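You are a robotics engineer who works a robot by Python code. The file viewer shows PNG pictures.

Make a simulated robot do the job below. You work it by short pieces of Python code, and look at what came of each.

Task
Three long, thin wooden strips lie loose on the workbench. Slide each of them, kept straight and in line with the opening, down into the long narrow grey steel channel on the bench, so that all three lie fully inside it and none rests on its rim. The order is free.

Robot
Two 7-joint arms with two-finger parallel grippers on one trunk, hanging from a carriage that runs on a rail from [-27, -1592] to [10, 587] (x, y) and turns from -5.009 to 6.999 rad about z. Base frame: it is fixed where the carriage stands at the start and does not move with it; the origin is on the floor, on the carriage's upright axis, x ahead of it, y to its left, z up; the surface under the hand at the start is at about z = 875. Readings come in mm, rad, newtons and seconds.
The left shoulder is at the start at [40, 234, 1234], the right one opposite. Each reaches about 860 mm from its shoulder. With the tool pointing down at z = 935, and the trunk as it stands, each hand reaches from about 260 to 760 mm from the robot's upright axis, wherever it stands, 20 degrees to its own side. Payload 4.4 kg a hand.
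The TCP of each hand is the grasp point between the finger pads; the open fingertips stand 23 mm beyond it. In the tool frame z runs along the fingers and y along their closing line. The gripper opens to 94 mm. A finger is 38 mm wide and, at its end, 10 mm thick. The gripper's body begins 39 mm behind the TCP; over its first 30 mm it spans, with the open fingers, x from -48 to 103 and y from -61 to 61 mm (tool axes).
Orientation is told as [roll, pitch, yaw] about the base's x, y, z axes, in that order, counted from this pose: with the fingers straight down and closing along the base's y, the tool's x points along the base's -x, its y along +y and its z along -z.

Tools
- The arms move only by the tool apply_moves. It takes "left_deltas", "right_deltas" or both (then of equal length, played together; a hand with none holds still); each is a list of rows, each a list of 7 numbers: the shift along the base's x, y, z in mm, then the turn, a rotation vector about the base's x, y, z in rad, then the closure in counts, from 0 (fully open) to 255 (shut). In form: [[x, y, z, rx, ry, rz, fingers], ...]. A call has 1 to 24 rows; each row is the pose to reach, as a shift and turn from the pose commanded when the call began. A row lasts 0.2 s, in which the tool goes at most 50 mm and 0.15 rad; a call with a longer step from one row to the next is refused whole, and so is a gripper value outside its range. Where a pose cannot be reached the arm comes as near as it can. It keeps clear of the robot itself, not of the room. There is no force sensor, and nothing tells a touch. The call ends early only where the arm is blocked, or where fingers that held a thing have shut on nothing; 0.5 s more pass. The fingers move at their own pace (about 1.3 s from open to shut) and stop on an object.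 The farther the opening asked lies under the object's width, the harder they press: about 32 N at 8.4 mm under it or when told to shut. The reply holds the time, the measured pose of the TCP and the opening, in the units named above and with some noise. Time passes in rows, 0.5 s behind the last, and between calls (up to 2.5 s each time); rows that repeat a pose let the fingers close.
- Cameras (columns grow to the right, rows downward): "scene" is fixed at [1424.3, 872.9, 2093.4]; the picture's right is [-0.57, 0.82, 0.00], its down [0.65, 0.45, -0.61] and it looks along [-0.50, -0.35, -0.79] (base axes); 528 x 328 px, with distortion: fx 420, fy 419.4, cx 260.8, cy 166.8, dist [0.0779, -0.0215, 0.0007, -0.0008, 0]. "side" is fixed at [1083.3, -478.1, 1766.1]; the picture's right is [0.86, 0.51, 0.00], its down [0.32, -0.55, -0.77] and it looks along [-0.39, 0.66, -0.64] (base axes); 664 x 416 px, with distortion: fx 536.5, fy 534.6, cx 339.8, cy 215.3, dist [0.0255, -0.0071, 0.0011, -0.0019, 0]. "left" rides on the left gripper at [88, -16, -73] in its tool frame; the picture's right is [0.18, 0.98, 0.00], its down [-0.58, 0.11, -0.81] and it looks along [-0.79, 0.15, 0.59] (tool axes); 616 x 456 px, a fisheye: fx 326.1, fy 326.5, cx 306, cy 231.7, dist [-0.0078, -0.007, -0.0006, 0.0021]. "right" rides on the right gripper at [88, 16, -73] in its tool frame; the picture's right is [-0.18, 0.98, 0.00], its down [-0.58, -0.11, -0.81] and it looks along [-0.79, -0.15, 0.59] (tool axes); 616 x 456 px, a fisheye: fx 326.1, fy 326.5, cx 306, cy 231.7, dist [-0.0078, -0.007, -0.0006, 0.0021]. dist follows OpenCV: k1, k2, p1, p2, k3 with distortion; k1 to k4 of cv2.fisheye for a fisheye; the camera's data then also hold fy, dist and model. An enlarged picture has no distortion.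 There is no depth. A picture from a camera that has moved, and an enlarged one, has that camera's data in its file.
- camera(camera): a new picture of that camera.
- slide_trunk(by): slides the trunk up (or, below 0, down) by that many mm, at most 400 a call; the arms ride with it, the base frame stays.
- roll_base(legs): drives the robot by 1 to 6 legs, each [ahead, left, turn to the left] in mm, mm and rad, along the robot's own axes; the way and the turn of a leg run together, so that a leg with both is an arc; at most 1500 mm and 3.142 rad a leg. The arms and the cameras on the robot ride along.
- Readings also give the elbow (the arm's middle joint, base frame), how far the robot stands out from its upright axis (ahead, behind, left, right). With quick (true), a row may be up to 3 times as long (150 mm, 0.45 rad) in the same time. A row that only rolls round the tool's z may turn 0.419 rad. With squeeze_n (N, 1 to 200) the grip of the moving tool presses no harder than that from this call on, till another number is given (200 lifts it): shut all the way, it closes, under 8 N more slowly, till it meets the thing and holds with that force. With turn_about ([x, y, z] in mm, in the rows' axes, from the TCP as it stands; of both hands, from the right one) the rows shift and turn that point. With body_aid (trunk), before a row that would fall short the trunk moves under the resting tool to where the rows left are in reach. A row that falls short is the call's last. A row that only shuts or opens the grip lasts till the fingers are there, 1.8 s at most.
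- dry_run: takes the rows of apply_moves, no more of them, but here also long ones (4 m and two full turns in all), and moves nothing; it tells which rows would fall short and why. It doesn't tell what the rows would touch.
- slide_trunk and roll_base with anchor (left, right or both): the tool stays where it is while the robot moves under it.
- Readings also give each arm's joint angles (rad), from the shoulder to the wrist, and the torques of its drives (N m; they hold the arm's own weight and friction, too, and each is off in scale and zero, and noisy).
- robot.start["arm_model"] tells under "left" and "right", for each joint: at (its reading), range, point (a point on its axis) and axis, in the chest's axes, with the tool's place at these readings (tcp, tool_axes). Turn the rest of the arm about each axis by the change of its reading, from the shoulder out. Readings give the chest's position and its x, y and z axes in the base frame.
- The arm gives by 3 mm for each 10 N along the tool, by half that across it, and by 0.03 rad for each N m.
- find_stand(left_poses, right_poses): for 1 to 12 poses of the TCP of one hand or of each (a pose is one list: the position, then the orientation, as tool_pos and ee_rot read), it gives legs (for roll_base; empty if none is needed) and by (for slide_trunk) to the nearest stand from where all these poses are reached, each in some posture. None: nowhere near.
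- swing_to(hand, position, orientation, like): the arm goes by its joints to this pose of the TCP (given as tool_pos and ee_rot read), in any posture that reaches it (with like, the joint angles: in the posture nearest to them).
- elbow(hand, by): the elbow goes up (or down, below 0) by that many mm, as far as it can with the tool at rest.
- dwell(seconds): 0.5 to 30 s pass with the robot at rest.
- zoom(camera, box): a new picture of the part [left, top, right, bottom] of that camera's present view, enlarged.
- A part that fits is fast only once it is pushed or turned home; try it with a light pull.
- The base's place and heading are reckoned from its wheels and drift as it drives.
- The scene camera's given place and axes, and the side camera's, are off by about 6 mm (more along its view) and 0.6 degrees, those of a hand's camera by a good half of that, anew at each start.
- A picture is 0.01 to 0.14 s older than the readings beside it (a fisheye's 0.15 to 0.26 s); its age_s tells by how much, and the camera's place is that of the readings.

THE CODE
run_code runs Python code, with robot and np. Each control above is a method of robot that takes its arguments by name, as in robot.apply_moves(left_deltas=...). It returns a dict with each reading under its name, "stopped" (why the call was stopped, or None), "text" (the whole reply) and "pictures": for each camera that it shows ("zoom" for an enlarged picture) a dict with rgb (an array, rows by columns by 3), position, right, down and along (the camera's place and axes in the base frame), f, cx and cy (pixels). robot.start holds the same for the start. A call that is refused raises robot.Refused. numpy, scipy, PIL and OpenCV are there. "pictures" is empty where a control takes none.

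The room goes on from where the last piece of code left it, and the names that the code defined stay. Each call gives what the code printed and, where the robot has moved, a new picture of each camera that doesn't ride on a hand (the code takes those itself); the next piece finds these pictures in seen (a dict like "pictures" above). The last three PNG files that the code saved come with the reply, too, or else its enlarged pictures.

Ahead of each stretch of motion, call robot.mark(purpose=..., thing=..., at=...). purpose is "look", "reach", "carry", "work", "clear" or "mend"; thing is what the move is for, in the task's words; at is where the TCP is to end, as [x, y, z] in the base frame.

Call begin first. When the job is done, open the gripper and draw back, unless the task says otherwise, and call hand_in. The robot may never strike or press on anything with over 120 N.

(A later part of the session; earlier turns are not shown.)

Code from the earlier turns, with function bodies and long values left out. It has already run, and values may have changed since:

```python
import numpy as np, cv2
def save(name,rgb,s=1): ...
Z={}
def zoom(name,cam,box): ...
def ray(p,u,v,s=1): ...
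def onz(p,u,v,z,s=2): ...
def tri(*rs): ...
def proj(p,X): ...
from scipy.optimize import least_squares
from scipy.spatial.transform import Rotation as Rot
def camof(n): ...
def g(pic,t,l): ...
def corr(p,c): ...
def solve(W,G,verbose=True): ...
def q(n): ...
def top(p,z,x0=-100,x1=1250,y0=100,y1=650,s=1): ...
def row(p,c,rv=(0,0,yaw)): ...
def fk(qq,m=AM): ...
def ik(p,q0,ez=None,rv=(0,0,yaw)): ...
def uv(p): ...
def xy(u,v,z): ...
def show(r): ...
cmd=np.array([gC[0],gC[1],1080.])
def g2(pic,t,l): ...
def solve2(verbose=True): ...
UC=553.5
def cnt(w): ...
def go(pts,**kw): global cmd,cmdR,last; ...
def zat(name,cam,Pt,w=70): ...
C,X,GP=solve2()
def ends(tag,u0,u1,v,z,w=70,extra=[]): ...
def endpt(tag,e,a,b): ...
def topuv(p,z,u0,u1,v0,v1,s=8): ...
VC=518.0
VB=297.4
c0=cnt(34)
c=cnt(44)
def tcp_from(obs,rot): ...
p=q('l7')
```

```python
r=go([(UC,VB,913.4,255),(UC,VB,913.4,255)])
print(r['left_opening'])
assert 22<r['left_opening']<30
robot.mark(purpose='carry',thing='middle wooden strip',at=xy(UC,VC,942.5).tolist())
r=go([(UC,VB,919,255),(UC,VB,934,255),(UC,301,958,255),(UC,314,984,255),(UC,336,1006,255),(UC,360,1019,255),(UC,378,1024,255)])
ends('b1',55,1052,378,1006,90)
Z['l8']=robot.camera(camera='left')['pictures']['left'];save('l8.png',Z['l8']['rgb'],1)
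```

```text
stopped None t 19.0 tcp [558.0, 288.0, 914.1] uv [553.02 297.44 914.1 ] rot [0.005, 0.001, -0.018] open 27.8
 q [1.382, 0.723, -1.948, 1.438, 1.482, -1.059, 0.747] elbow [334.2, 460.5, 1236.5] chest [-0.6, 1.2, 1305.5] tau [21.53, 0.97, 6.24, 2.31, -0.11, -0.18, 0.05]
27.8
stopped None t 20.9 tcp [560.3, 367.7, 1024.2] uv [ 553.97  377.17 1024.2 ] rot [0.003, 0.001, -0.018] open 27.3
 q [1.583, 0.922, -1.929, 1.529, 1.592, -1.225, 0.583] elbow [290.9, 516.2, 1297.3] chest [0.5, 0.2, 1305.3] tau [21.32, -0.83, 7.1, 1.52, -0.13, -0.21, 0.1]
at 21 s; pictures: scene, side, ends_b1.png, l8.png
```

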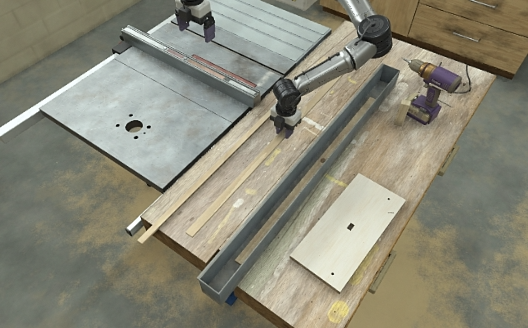

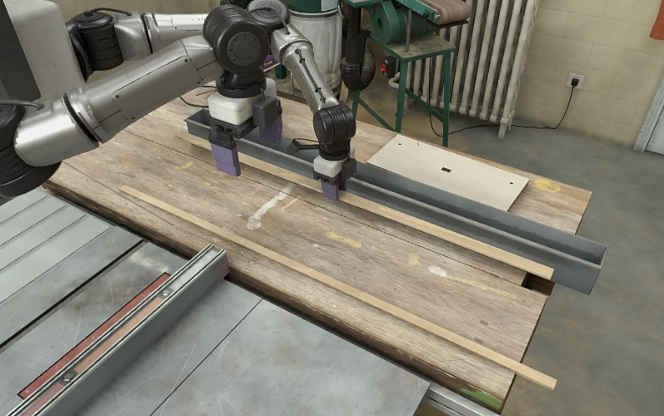

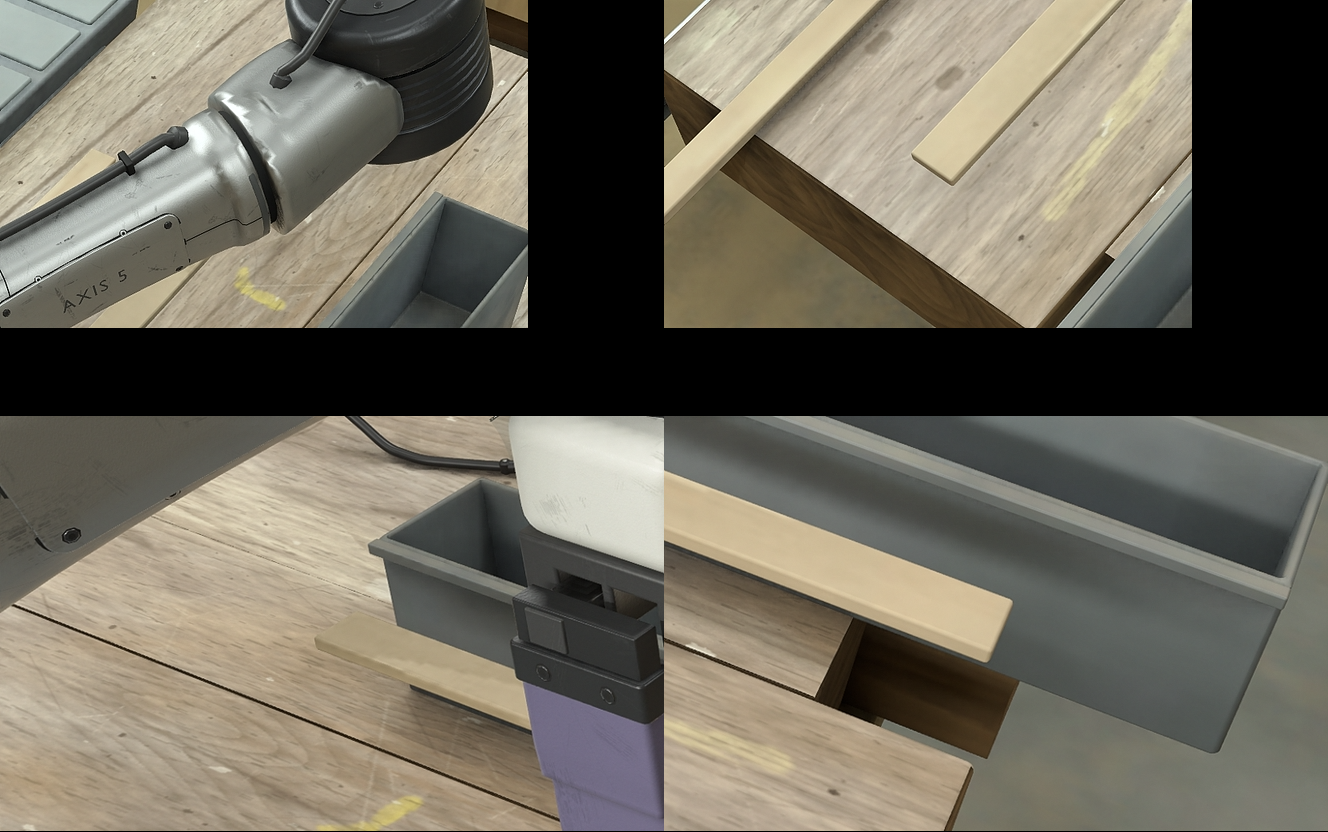

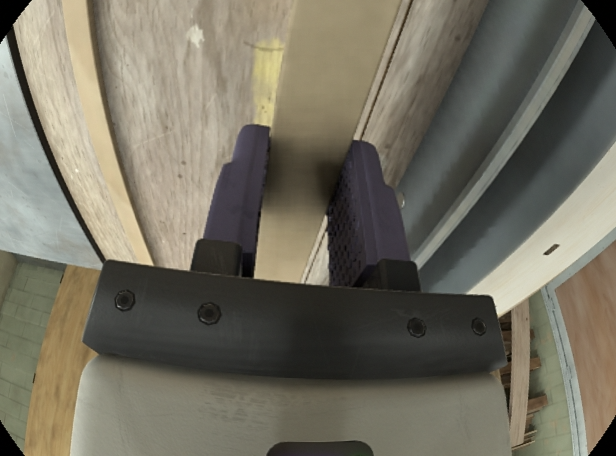

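```python
e1=endpt('b1','f',(911,154),(991,651));e2=endpt('b1','f',(953,181),(1013,601));print(e1,e2)
m=(e1[0]+e2[0])/2
print('C in channel',[uv(onz(q('l6'),u,v,904.5)) for u,v in [(579,0),(772,0),(504,552),(585,560)]])
assert abs(m[2]-1007)<6 and abs(m[1]-377.5)<4
VC=517.8
r=go([(UC,400,1027,255),(UC,436,1029,255),(UC,472,1028,255),(UC,498,1025,255),(UC,512,1020,255),(UC,VC,1013,255),(UC,VC,1003,255),(UC,VC,988,255),(UC,VC,971,255),(UC,VC,957,255),(UC,VC,947,255),(UC,VC,942.5,255)])
ends('b2',55,1052,VC,925,90)
Z['l9']=robot.camera(camera='left')['pictures']['left'];save('l9.png',Z['l9']['rgb'],2)
```

```text
(array([1053.15,  364.75, 1005.64]), [0.2, 0.2]) (array([1052.7 ,  391.93, 1005.56]), [0.3, 0.3])
C in channel [array([493.53, 501.44, 904.5 ]), array([486.3 , 531.47, 904.5 ]), array([674.01, 501.54, 904.5 ]), array([673.77, 530.64, 904.5 ])]
stopped None t 23.6 tcp [561.6, 508.3, 942.7] uv [552.88 517.77 942.7 ] rot [0.005, 0.001, -0.018] open 27.3
 q [1.403, 0.963, -1.93, 1.145, 1.691, -1.082, 0.15] elbow [270.1, 524.8, 1252.3] chest [0.3, 0.1, 1305.3] tau [20.13, 2.5, 6.17, 1.26, -0.14, -0.07, 0.06]
at 24 s; pictures: scene, side, ends_b2.png, l9.png
```

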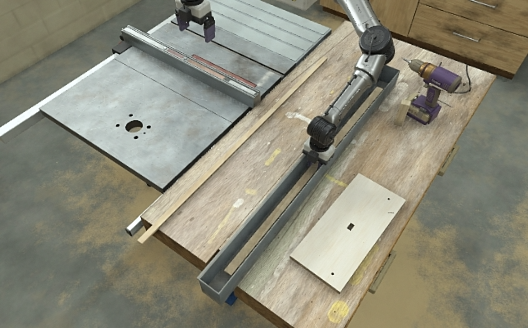

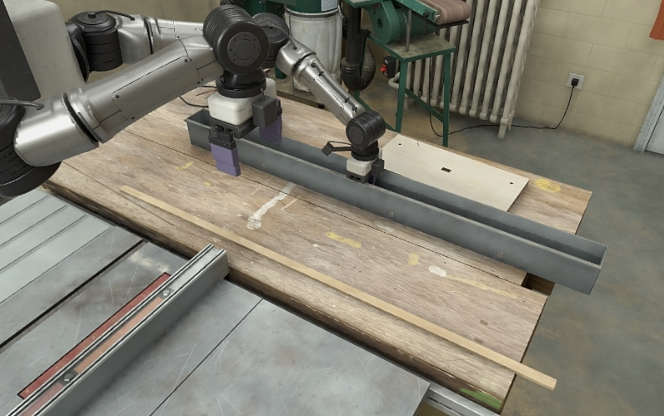

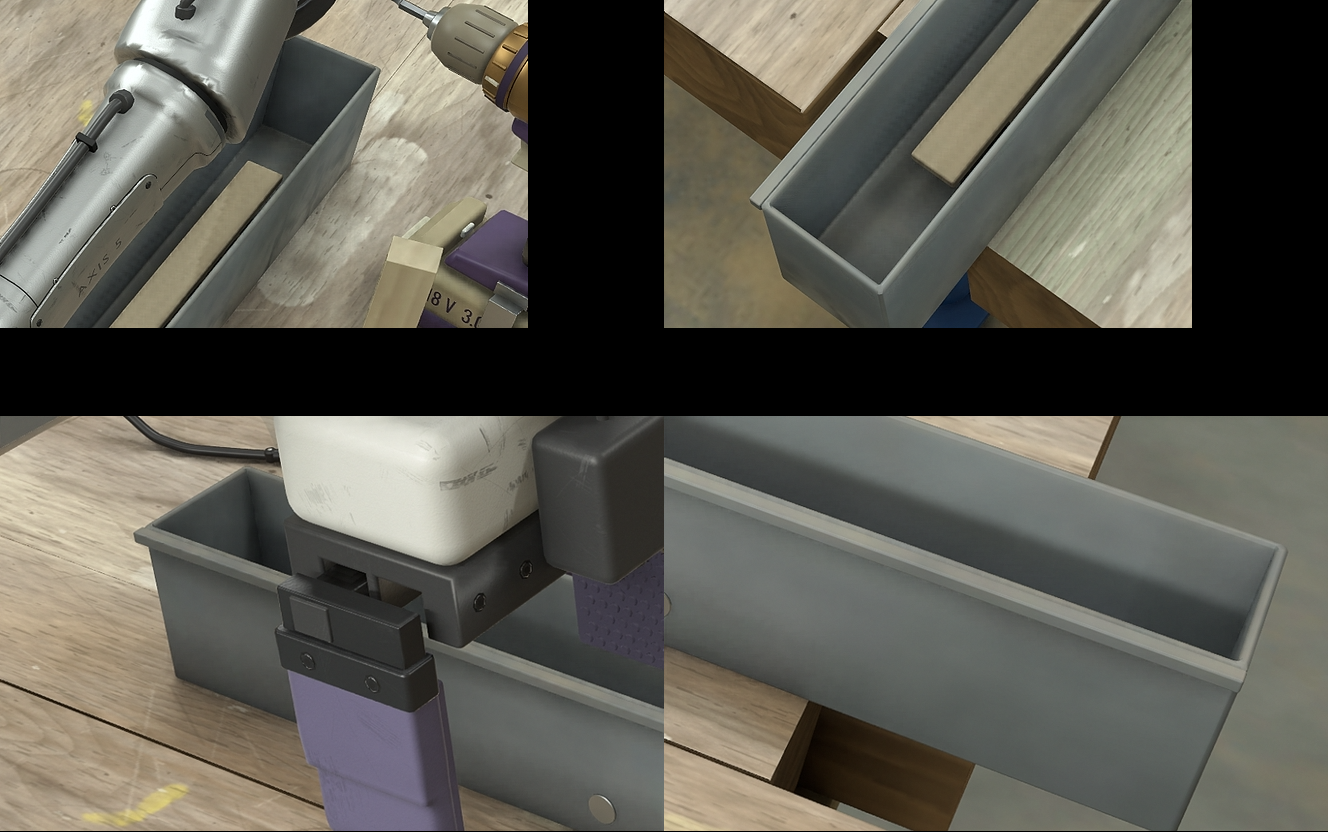

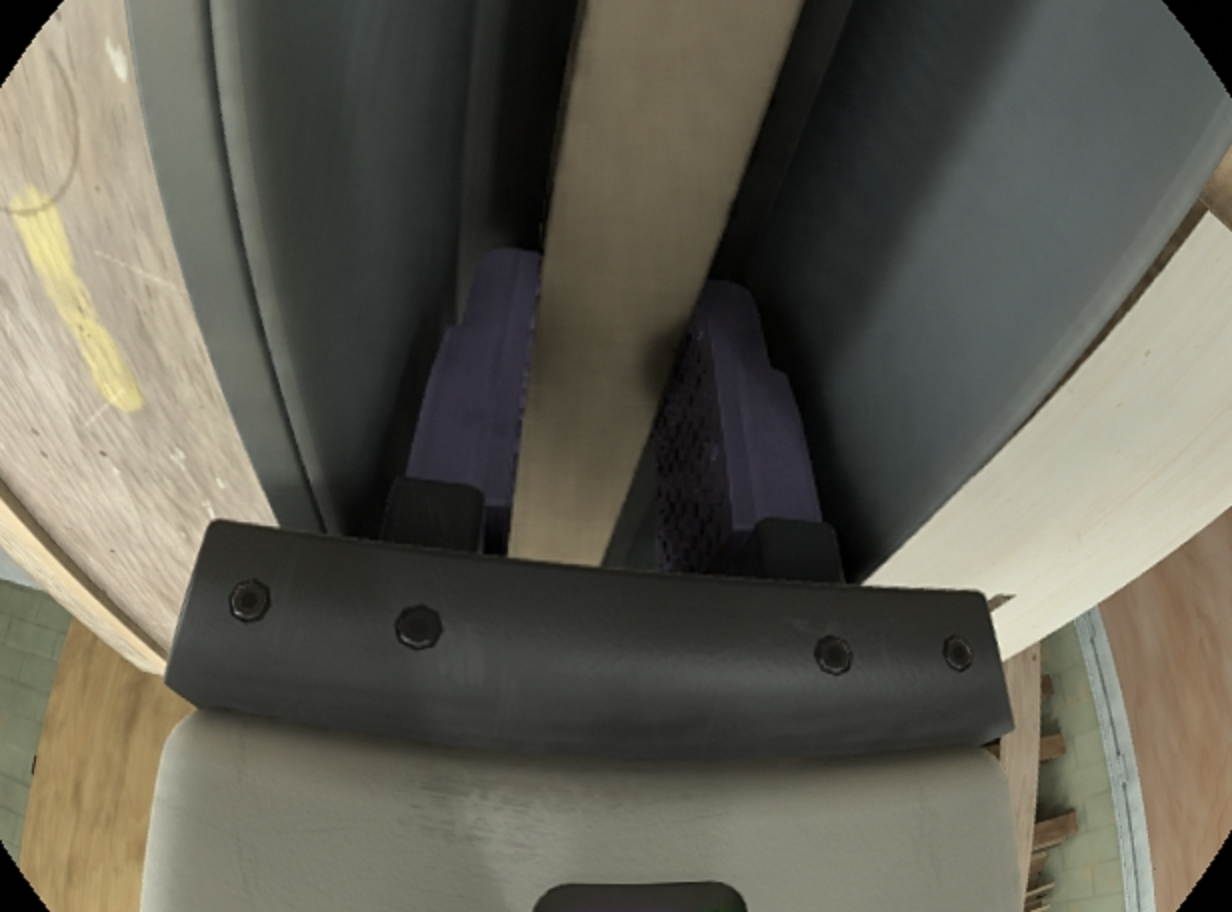

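```python
robot.mark(purpose='clear',thing='middle wooden strip',at=xy(UC,VC,1016).tolist())
c0=cnt(32)
r=go([(UC,VC,942.5,c0)])
ends('b3',55,1052,VC,925,90)
Z['l10']=robot.camera(camera='left')['pictures']['left'];save('l10.png',np.clip(Z['l10']['rgb']*1.5,0,255),1)
print('fence end',onz(q('sc_mid'),288,52,875))
```

```text
stopped None t 24.3 tcp [561.9, 508.2, 942.8] uv [553.18 517.68 942.8 ] rot [0.005, 0.002, -0.019] open 32.1
 q [1.403, 0.963, -1.929, 1.145, 1.691, -1.082, 0.152] elbow [272.3, 525.7, 1253.6] chest [0.4, 0.2, 1305.3] tau [20.35, 2.74, 5.63, 1.11, -0.07, -0.2, 0.03]
fence end [415.6  125.26 875.  ]
at 24 s; pictures: scene, side, ends_b3.png, l10.png
```

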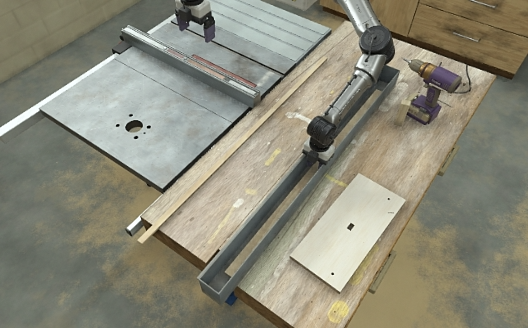

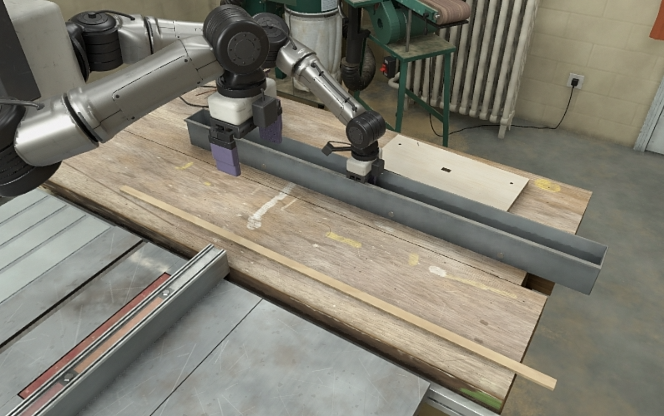

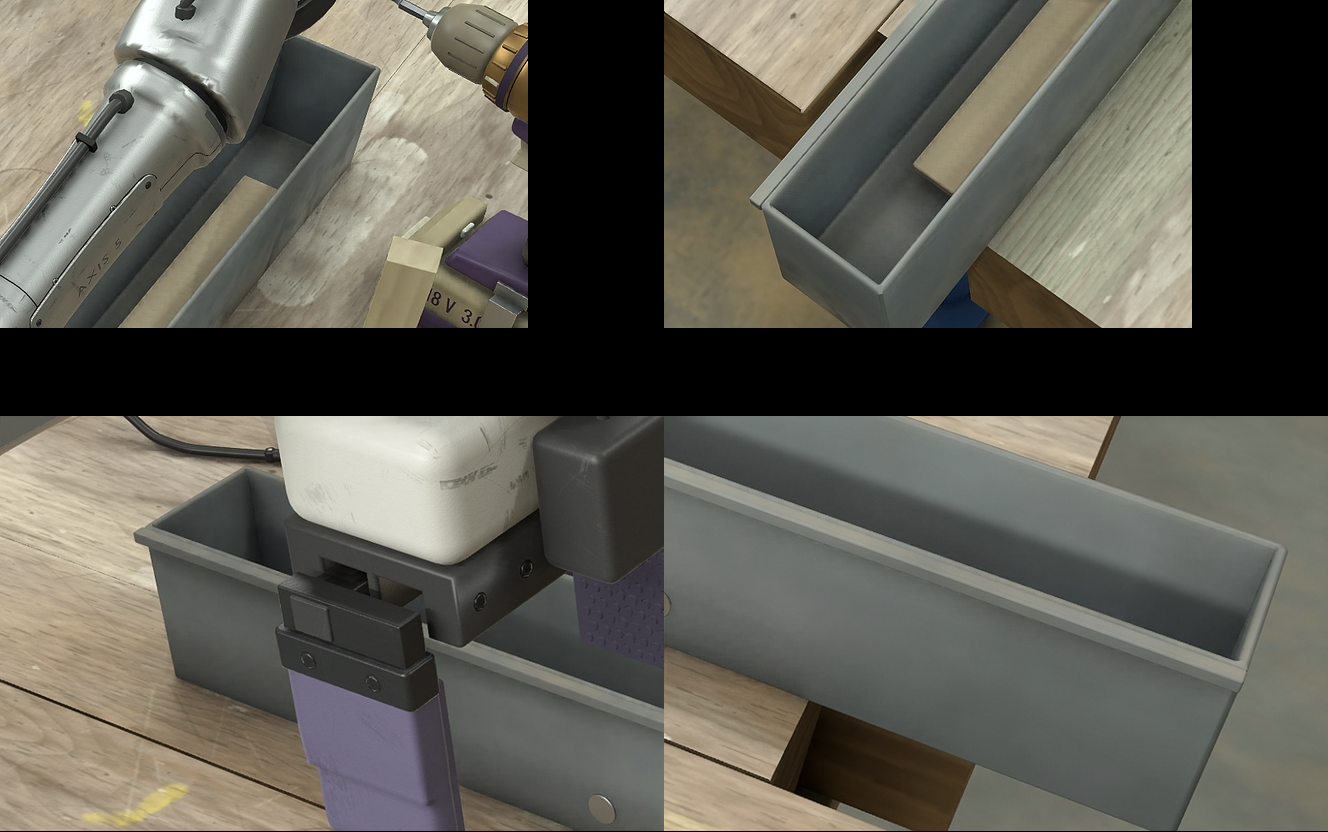

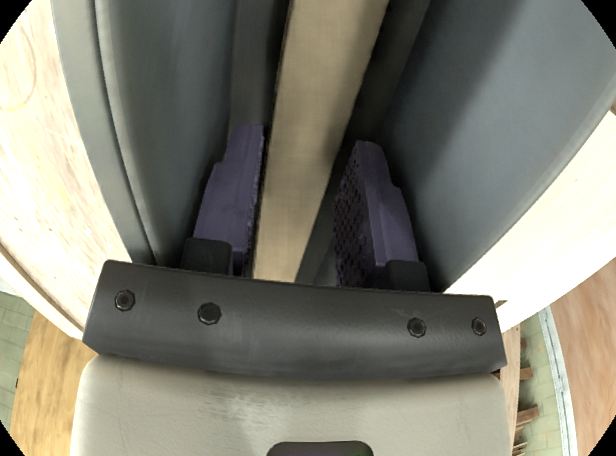

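```python
r=go([(UC,VC,952,c0),(UC,VC,975,c0),(UC,VC,1000,c0),(UC,VC,1016,c0)])
VA=218.0;c=cnt(40)
robot.mark(purpose='reach',thing='longest wooden strip',at=xy(UC,VA,913.8).tolist())
r=go([(UC,503,1024,c),(UC,468,1027,c),(UC,422,1025,c),(UC,375,1018,c),(UC,329,1006,c),(UC,286,991,c),(UC,250,974,c),(UC,228,957,c),(UC,219,941,c),(UC,VA,927,c),(UC,VA,918,c),(UC,VA,913.8,c)])
zat('sd_g4','side',cmd+[0,0,10]);zat('sc_g4','scene',cmd+[0,0,10])
Z['l11']=robot.camera(camera='left')['pictures']['left'];save('l11.png',Z['l11']['rgb'],2)
```

```text
stopped None t 25.6 tcp [563.4, 508.7, 1016.7] uv [ 554.67  518.2  1016.7 ] rot [0.003, 0.0, -0.017] open 32.1
 q [1.555, 1.035, -1.927, 1.264, 1.676, -1.218, 0.194] elbow [256.3, 541.2, 1287.6] chest [-0.2, -0.7, 1303.0] tau [19.46, -0.35, 6.68, 1.15, 0.01, -0.27, -0.02]
stopped None t 28.2 tcp [557.1, 207.7, 913.5] uv [553.49 217.14 913.5 ] rot [0.003, 0.002, -0.017] open 40.1
 q [1.395, 0.581, -1.958, 1.452, 1.466, -1.079, 0.909] elbow [361.0, 415.6, 1231.1] chest [-0.2, 0.1, 1302.2] tau [23.14, 0.68, 6.46, 2.7, -0.11, -0.12, 0.11]
at 28 s; pictures: scene, side, sd_g4.png, sc_g4.png, l11.png
```

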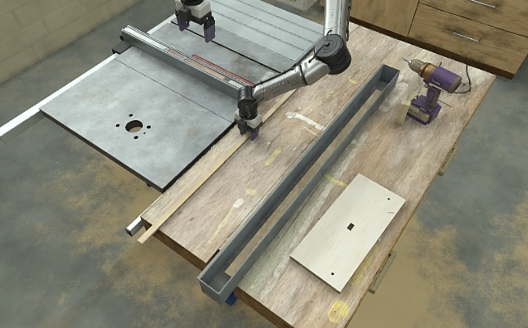

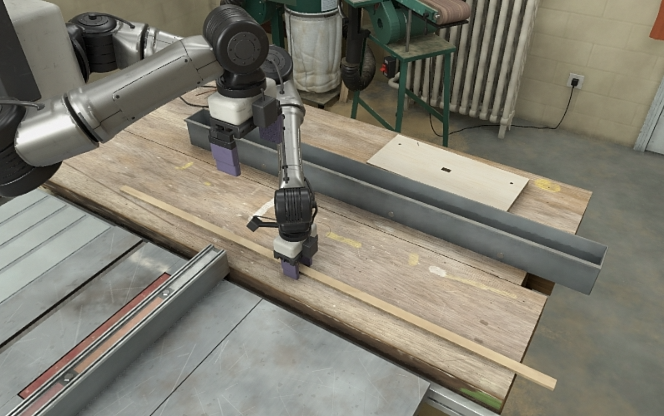

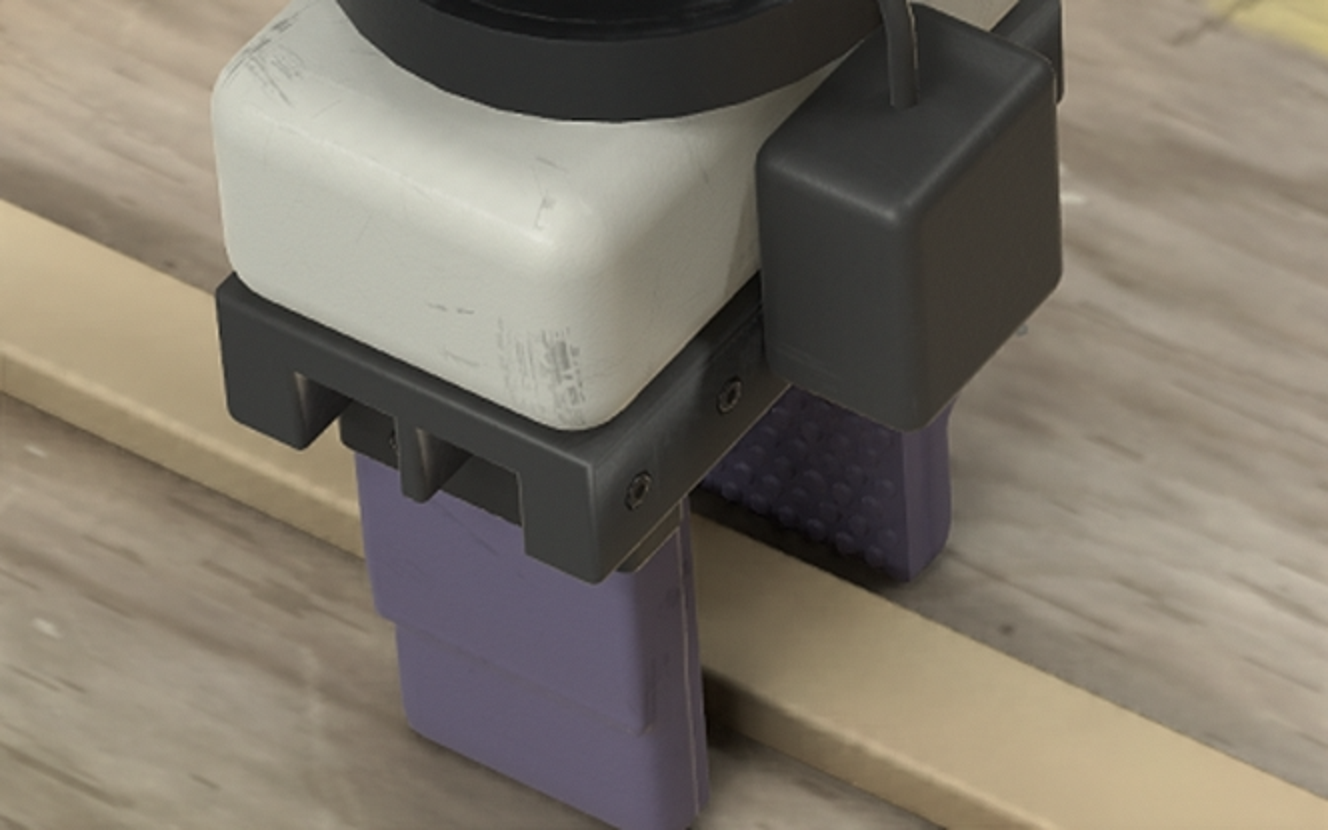

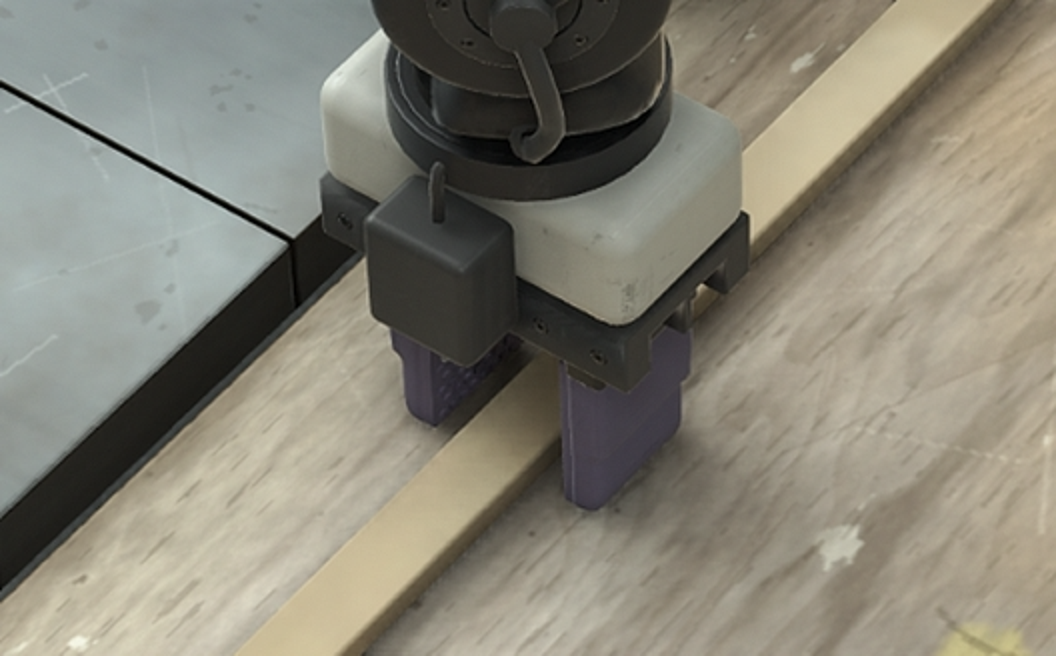

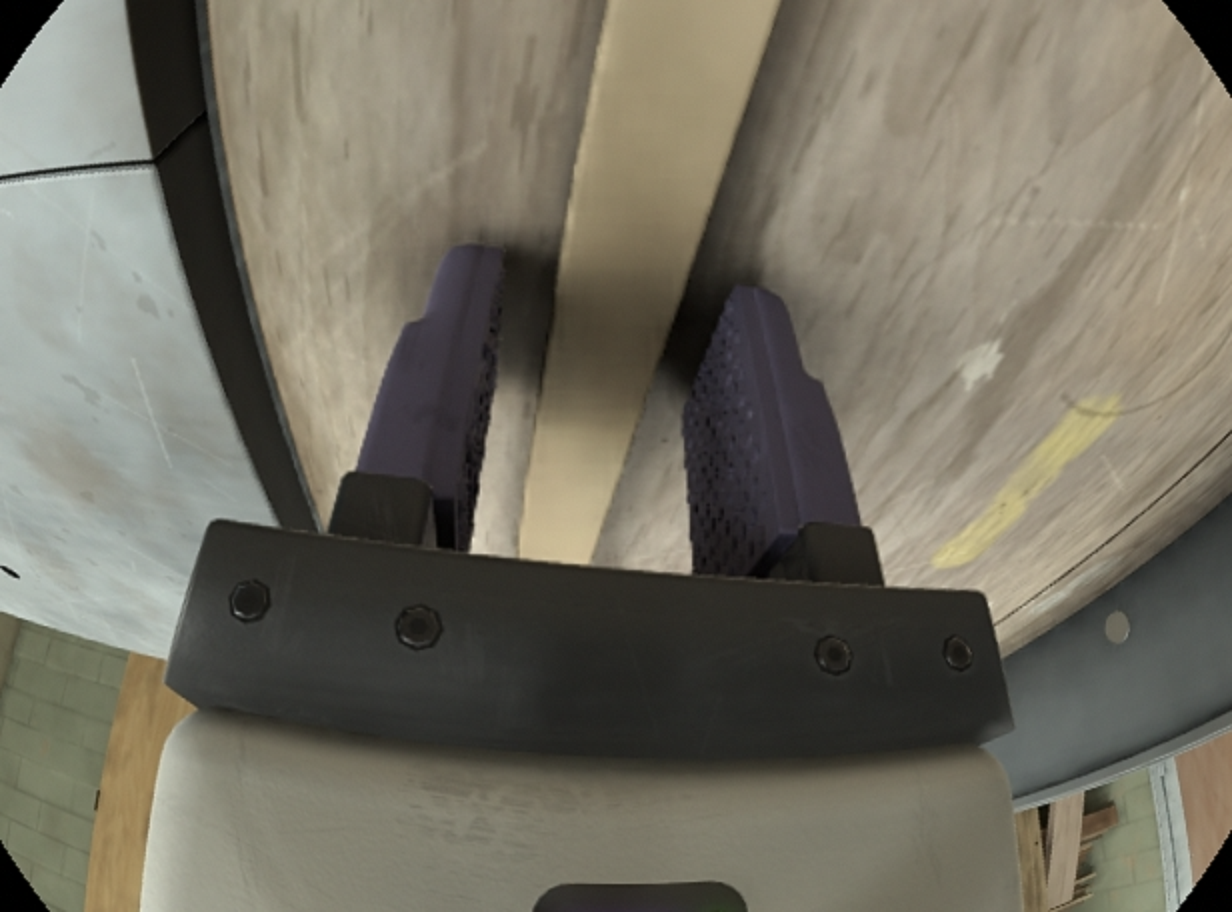

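```python
print(tcp_from([('sd_g4',1,-1,639,491),('sd_g4',2,-1,730,395),('sc_g4',1,-1,345,220),('sc_g4',2,1,540,326),('sc_g4',1,1,599,358)],last['left_ee_rot']))
r=go([(UC,VA,913.8,255)])
assert 17<r['left_opening']<25
robot.mark(purpose='carry',thing='longest wooden strip',at=xy(UC,VC,942.5).tolist())
r=go([(UC,VA,919,255),(UC,VA,934,255),(UC,224,956,255),(UC,242,979,255),(UC,272,999,255),(UC,309,1013,255),(UC,346,1021,255),(UC,375,1025,255),(UC,392,1026,255)])
ends('a1',-19,1127,392,1010,80)
```

```text
(array([553.57, 217.05, 913.77]), np.float64(0.8647110466015399))
stopped None t 29.2 tcp [557.0, 207.8, 913.6] uv [553.39 217.24 913.6 ] rot [0.003, 0.002, -0.017] open 21.1
 q [1.395, 0.583, -1.958, 1.452, 1.464, -1.079, 0.909] elbow [361.0, 415.6, 1231.1] chest [-0.2, 0.2, 1302.2] tau [22.66, 0.82, 6.45, 2.44, -0.09, -0.16, 0.0]
stopped None t 31.5 tcp [559.3, 383.0, 1026.0] uv [ 552.71  392.45 1026.  ] rot [0.003, 0.002, -0.017] open 21.1
 q [1.583, 0.941, -1.93, 1.511, 1.599, -1.225, 0.546] elbow [282.3, 519.9, 1296.8] chest [-0.4, 0.4, 1306.2] tau [21.04, -0.31, 7.42, 1.65, -0.12, -0.14, 0.01]
at 31 s; pictures: scene, side, ends_a1.png
```

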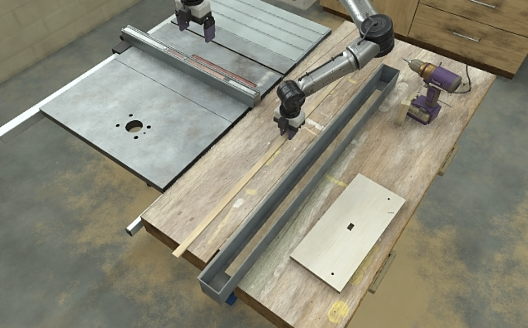

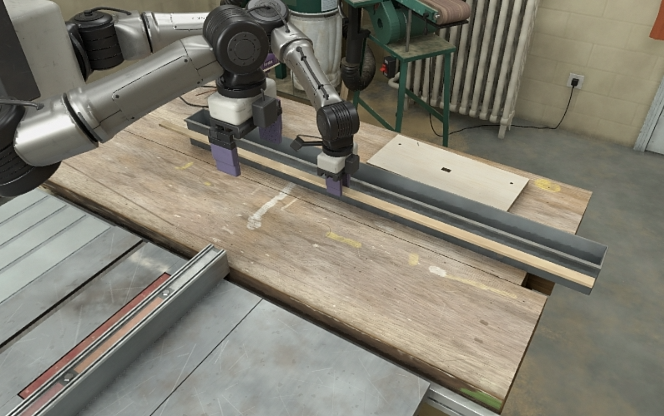

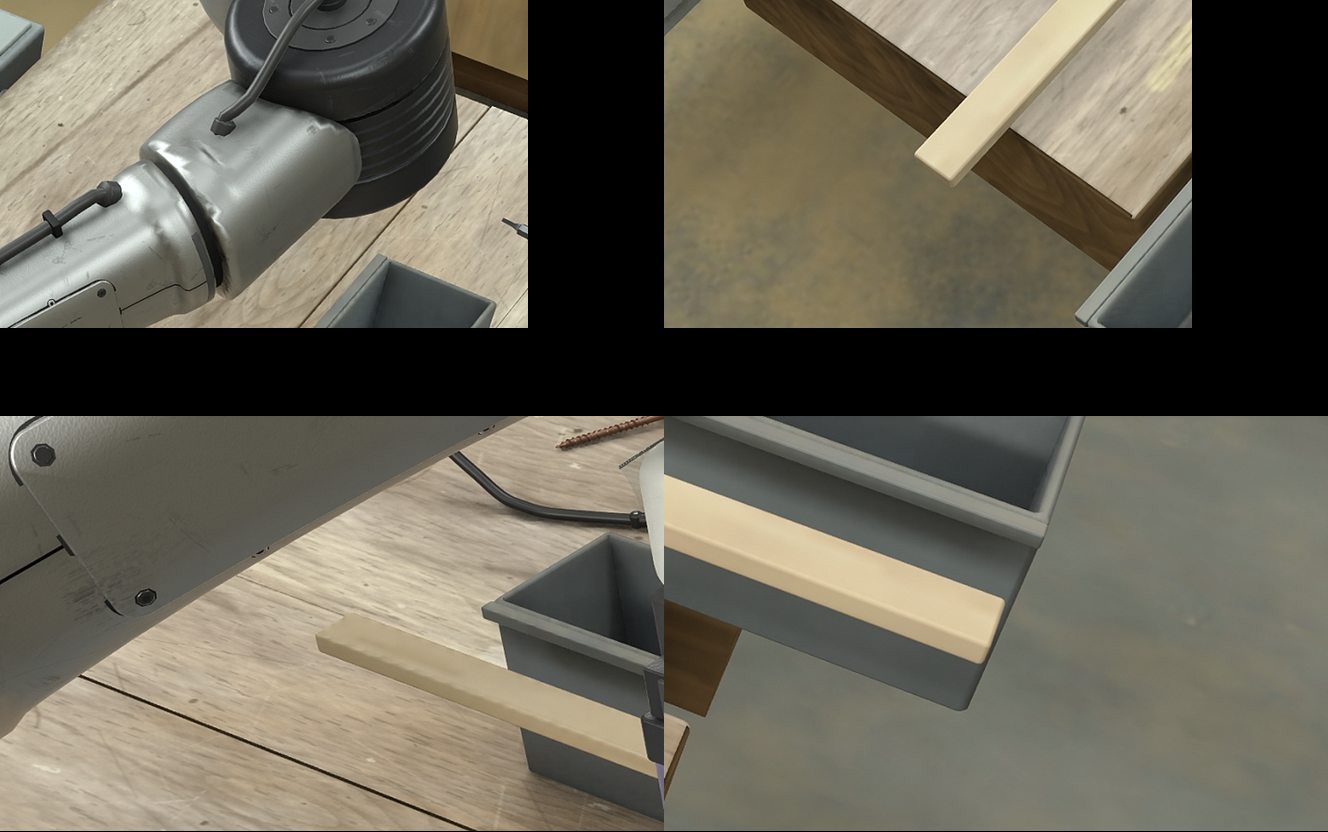

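```python
e1=endpt('a1','f',(914,153),(986,648));e2=endpt('a1','f',(951,181),(1005,601));print(e1,e2)
m=(e1[0]+e2[0])/2
assert abs(m[2]-1011)<5 and abs(m[1]-392)<5
r=go([(UC,412,1028,255),(UC,445,1028,255),(UC,478,1026,255),(UC,502,1021,255),(UC,514,1015,255),(UC,VC,1011,255),(UC,VC,1009,255)])
zat('sc_af','scene',xy(1120,VC,985),55);zat('sd_af','side',xy(1120,VC,985),60);zat('sd_an','side',xy(-10,VC,985),60)
```

```text
(array([1125.6 ,  381.8 , 1008.95]), [0.0, 0.0]) (array([1126.08,  403.71, 1008.99]), [0.2, 0.2])
stopped None t 33.1 tcp [562.3, 509.0, 1009.1] uv [ 553.57  518.49 1009.1 ] rot [0.003, 0.002, -0.017] open 21.1
 q [1.536, 1.028, -1.925, 1.253, 1.676, -1.203, 0.19] elbow [255.9, 537.8, 1283.8] chest [-0.7, 0.4, 1303.4] tau [20.04, 0.61, 6.73, 1.47, -0.16, -0.1, 0.05]
at 33 s; pictures: scene, side, sc_af.png, sd_af.png, sd_an.png
```

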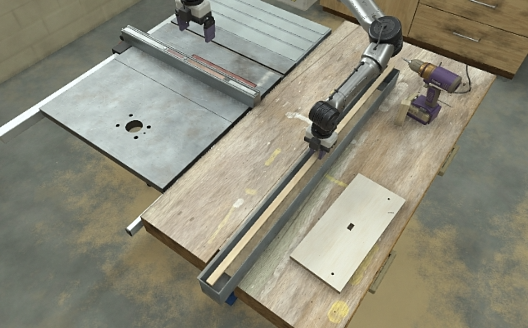

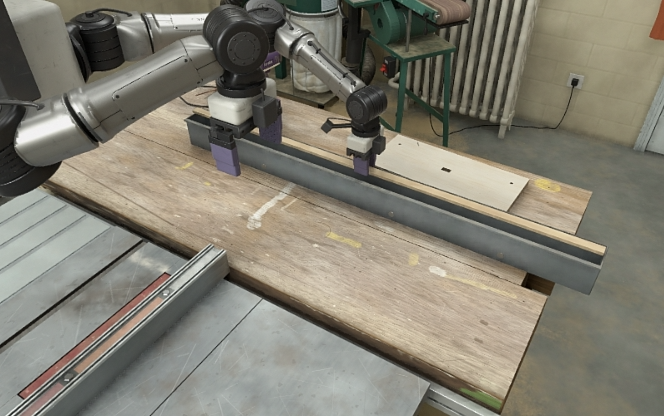

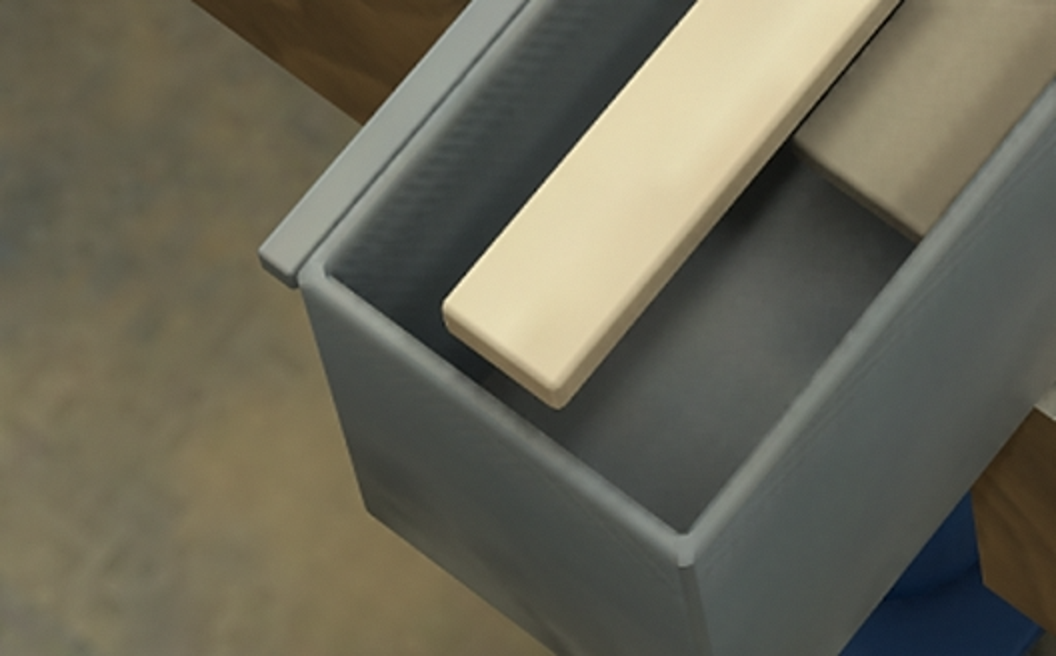

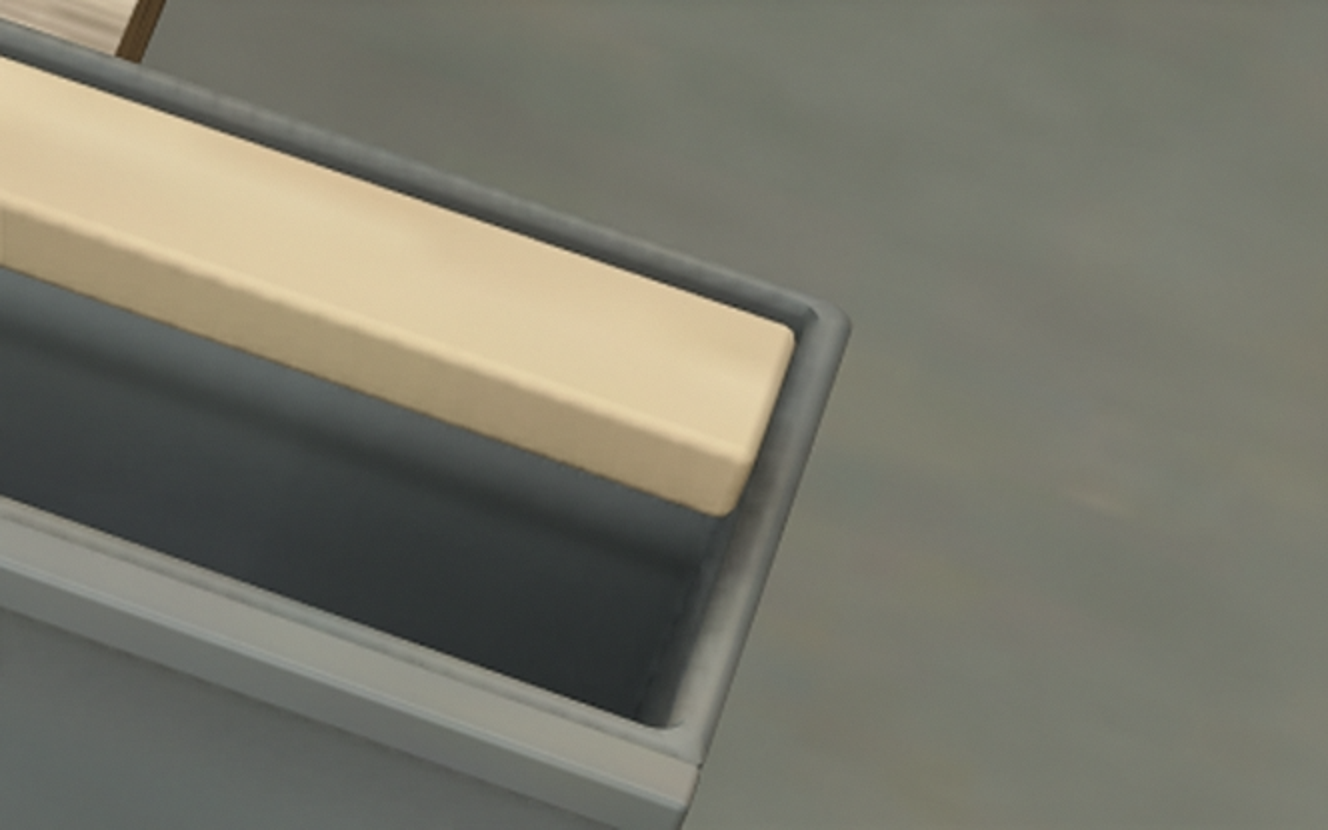

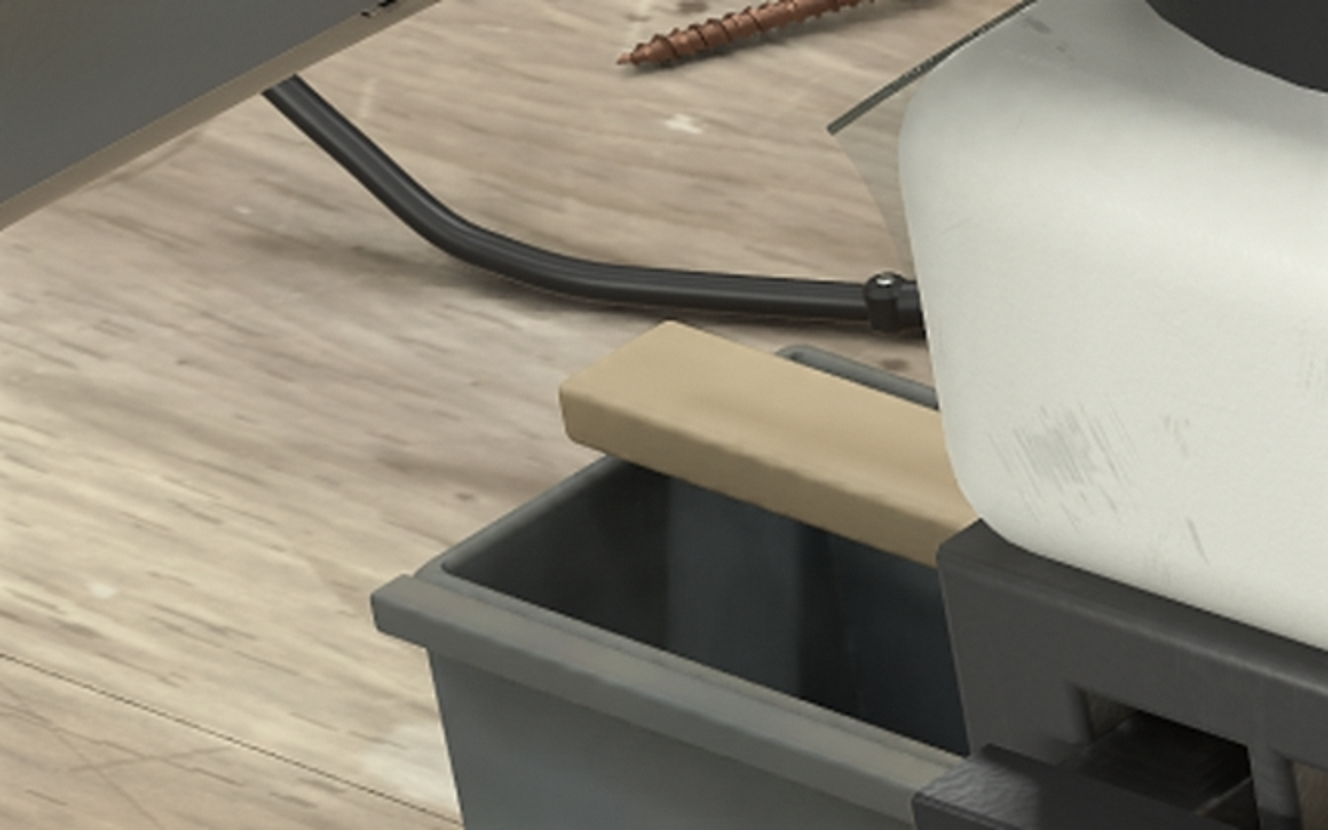

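```python
def t2(a,b): x,e=tri(ray(q(a[0]),a[1],a[2],2),ray(q(b[0]),b[1],b[2],2));return uv(x),e
print('strip far',t2(('sc_af',440,305),('sd_af',751,467)),t2(('sc_af',560,391),('sd_af',798,331)))
def onv(p,u,v,vv):
    o,d=ray(p,u,v,2);o=uv(o);d=uv(d);return o+d*(vv-o[1])/d[1]
print('strip end sil',uv(onz(q('sd_af'),774,402,991.5)))
print('inner corner +y',onv(q('sd_af'),648,680,550.7),onv(q('sd_af'),705,545,550.7))
print('outer sil',uv(onz(q('sd_af'),846,345,976.5)),uv(onz(q('sd_af'),720,715,976.5)))
print('near strip',[uv(onz(q('sd_an'),u,v,996)) for u,v in [(557,387),(669,318)]])
print('near inner',[uv(onz(q('sd_an'),u,v,977.3)) for u,v in [(441,566),(797,354)]])
zat('sc_an','scene',xy(-10,VC,985),55)
```

```text
strip far (array([1127.01,  506.37,  992.58]), [0.1, 0.1]) (array([1126.86,  528.48,  992.59]), [0.3, 0.3])
strip end sil [1127.23  518.19  991.5 ]
inner corner +y [1128.17  550.7   926.9 ] [1128.04  550.7   945.83]
outer sil [1132.4   549.35  976.5 ] [1132.42  489.52  976.5 ]
near strip [array([-16.39, 503.64, 996.  ]), array([-16.86, 525.19, 996.  ])]
near inner [array([-22.43, 483.65, 977.3 ]), array([-21.95, 550.79, 977.3 ])]
at 33 s; pictures: sc_an.png
```

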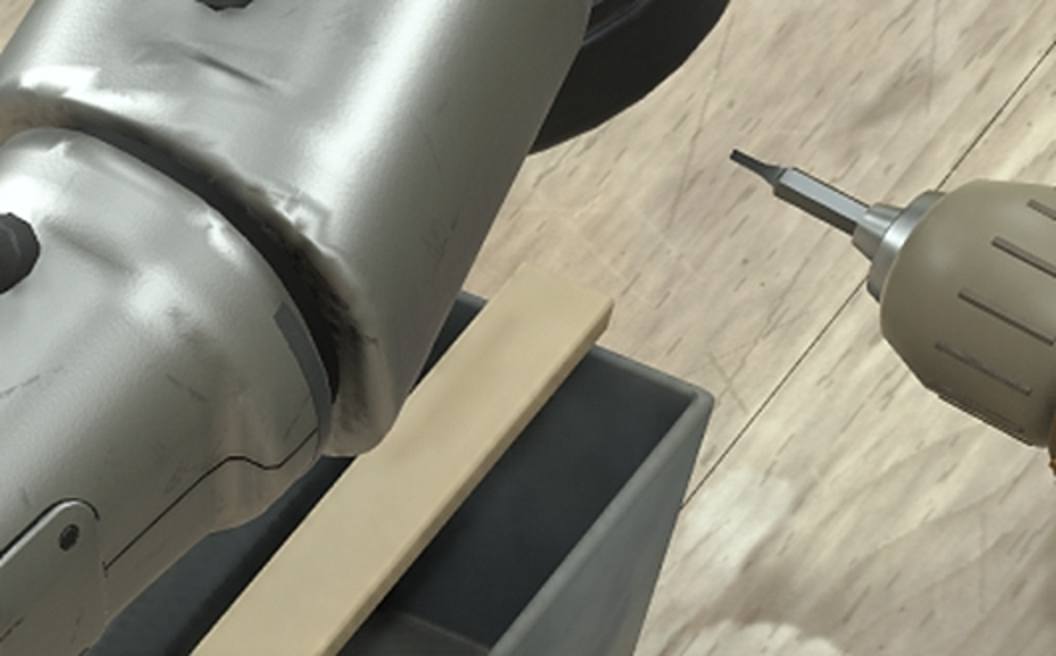

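```python
print('strip near',t2(('sc_an',527,263),('sd_an',557,387)),t2(('sc_an',615,298),('sd_an',669,318)))
print('chan near',t2(('sc_an',696,394),('sd_an',797,356)))
r=go([(UC-2,VC,1008,255,.004),(UC-2.5,VC,1005,255,.011),(UC-2,VC,1001,255,.016),(UC+.5,VC,997,255,.016),(UC+.8,VC,992,255,.016),(UC+.8,VC,987,255,.013),(UC+.5,VC,982,255,.009)])
zat('sc_af2','scene',xy(1120,VC,975),55);zat('sc_an2','scene',xy(-10,VC,975),55);zat('sd_an2','side',xy(-10,VC,975),60)
```

```text
strip near (array([-20.71, 507.39, 993.05]), [0.0, 0.0]) (array([-19.82, 527.83, 993.96]), [0.0, 0.0])
chan near (array([-21.25, 549.95, 977.79]), [0.2, 0.2])
stopped None t 35.0 tcp [563.6, 507.5, 981.4] uv [554.89 517.01 981.4 ] rot [-0.003, 0.008, -0.018] open 21.1
 q [1.477, 1.002, -1.916, 1.203, 1.686, -1.164, 0.168] elbow [265.2, 533.4, 1268.5] chest [-0.8, 0.5, 1303.4] tau [20.48, 0.91, 6.35, 0.95, -0.13, -0.3, 0.07]
at 35 s; pictures: scene, side, sc_af2.png, sc_an2.png, sd_an2.png
```

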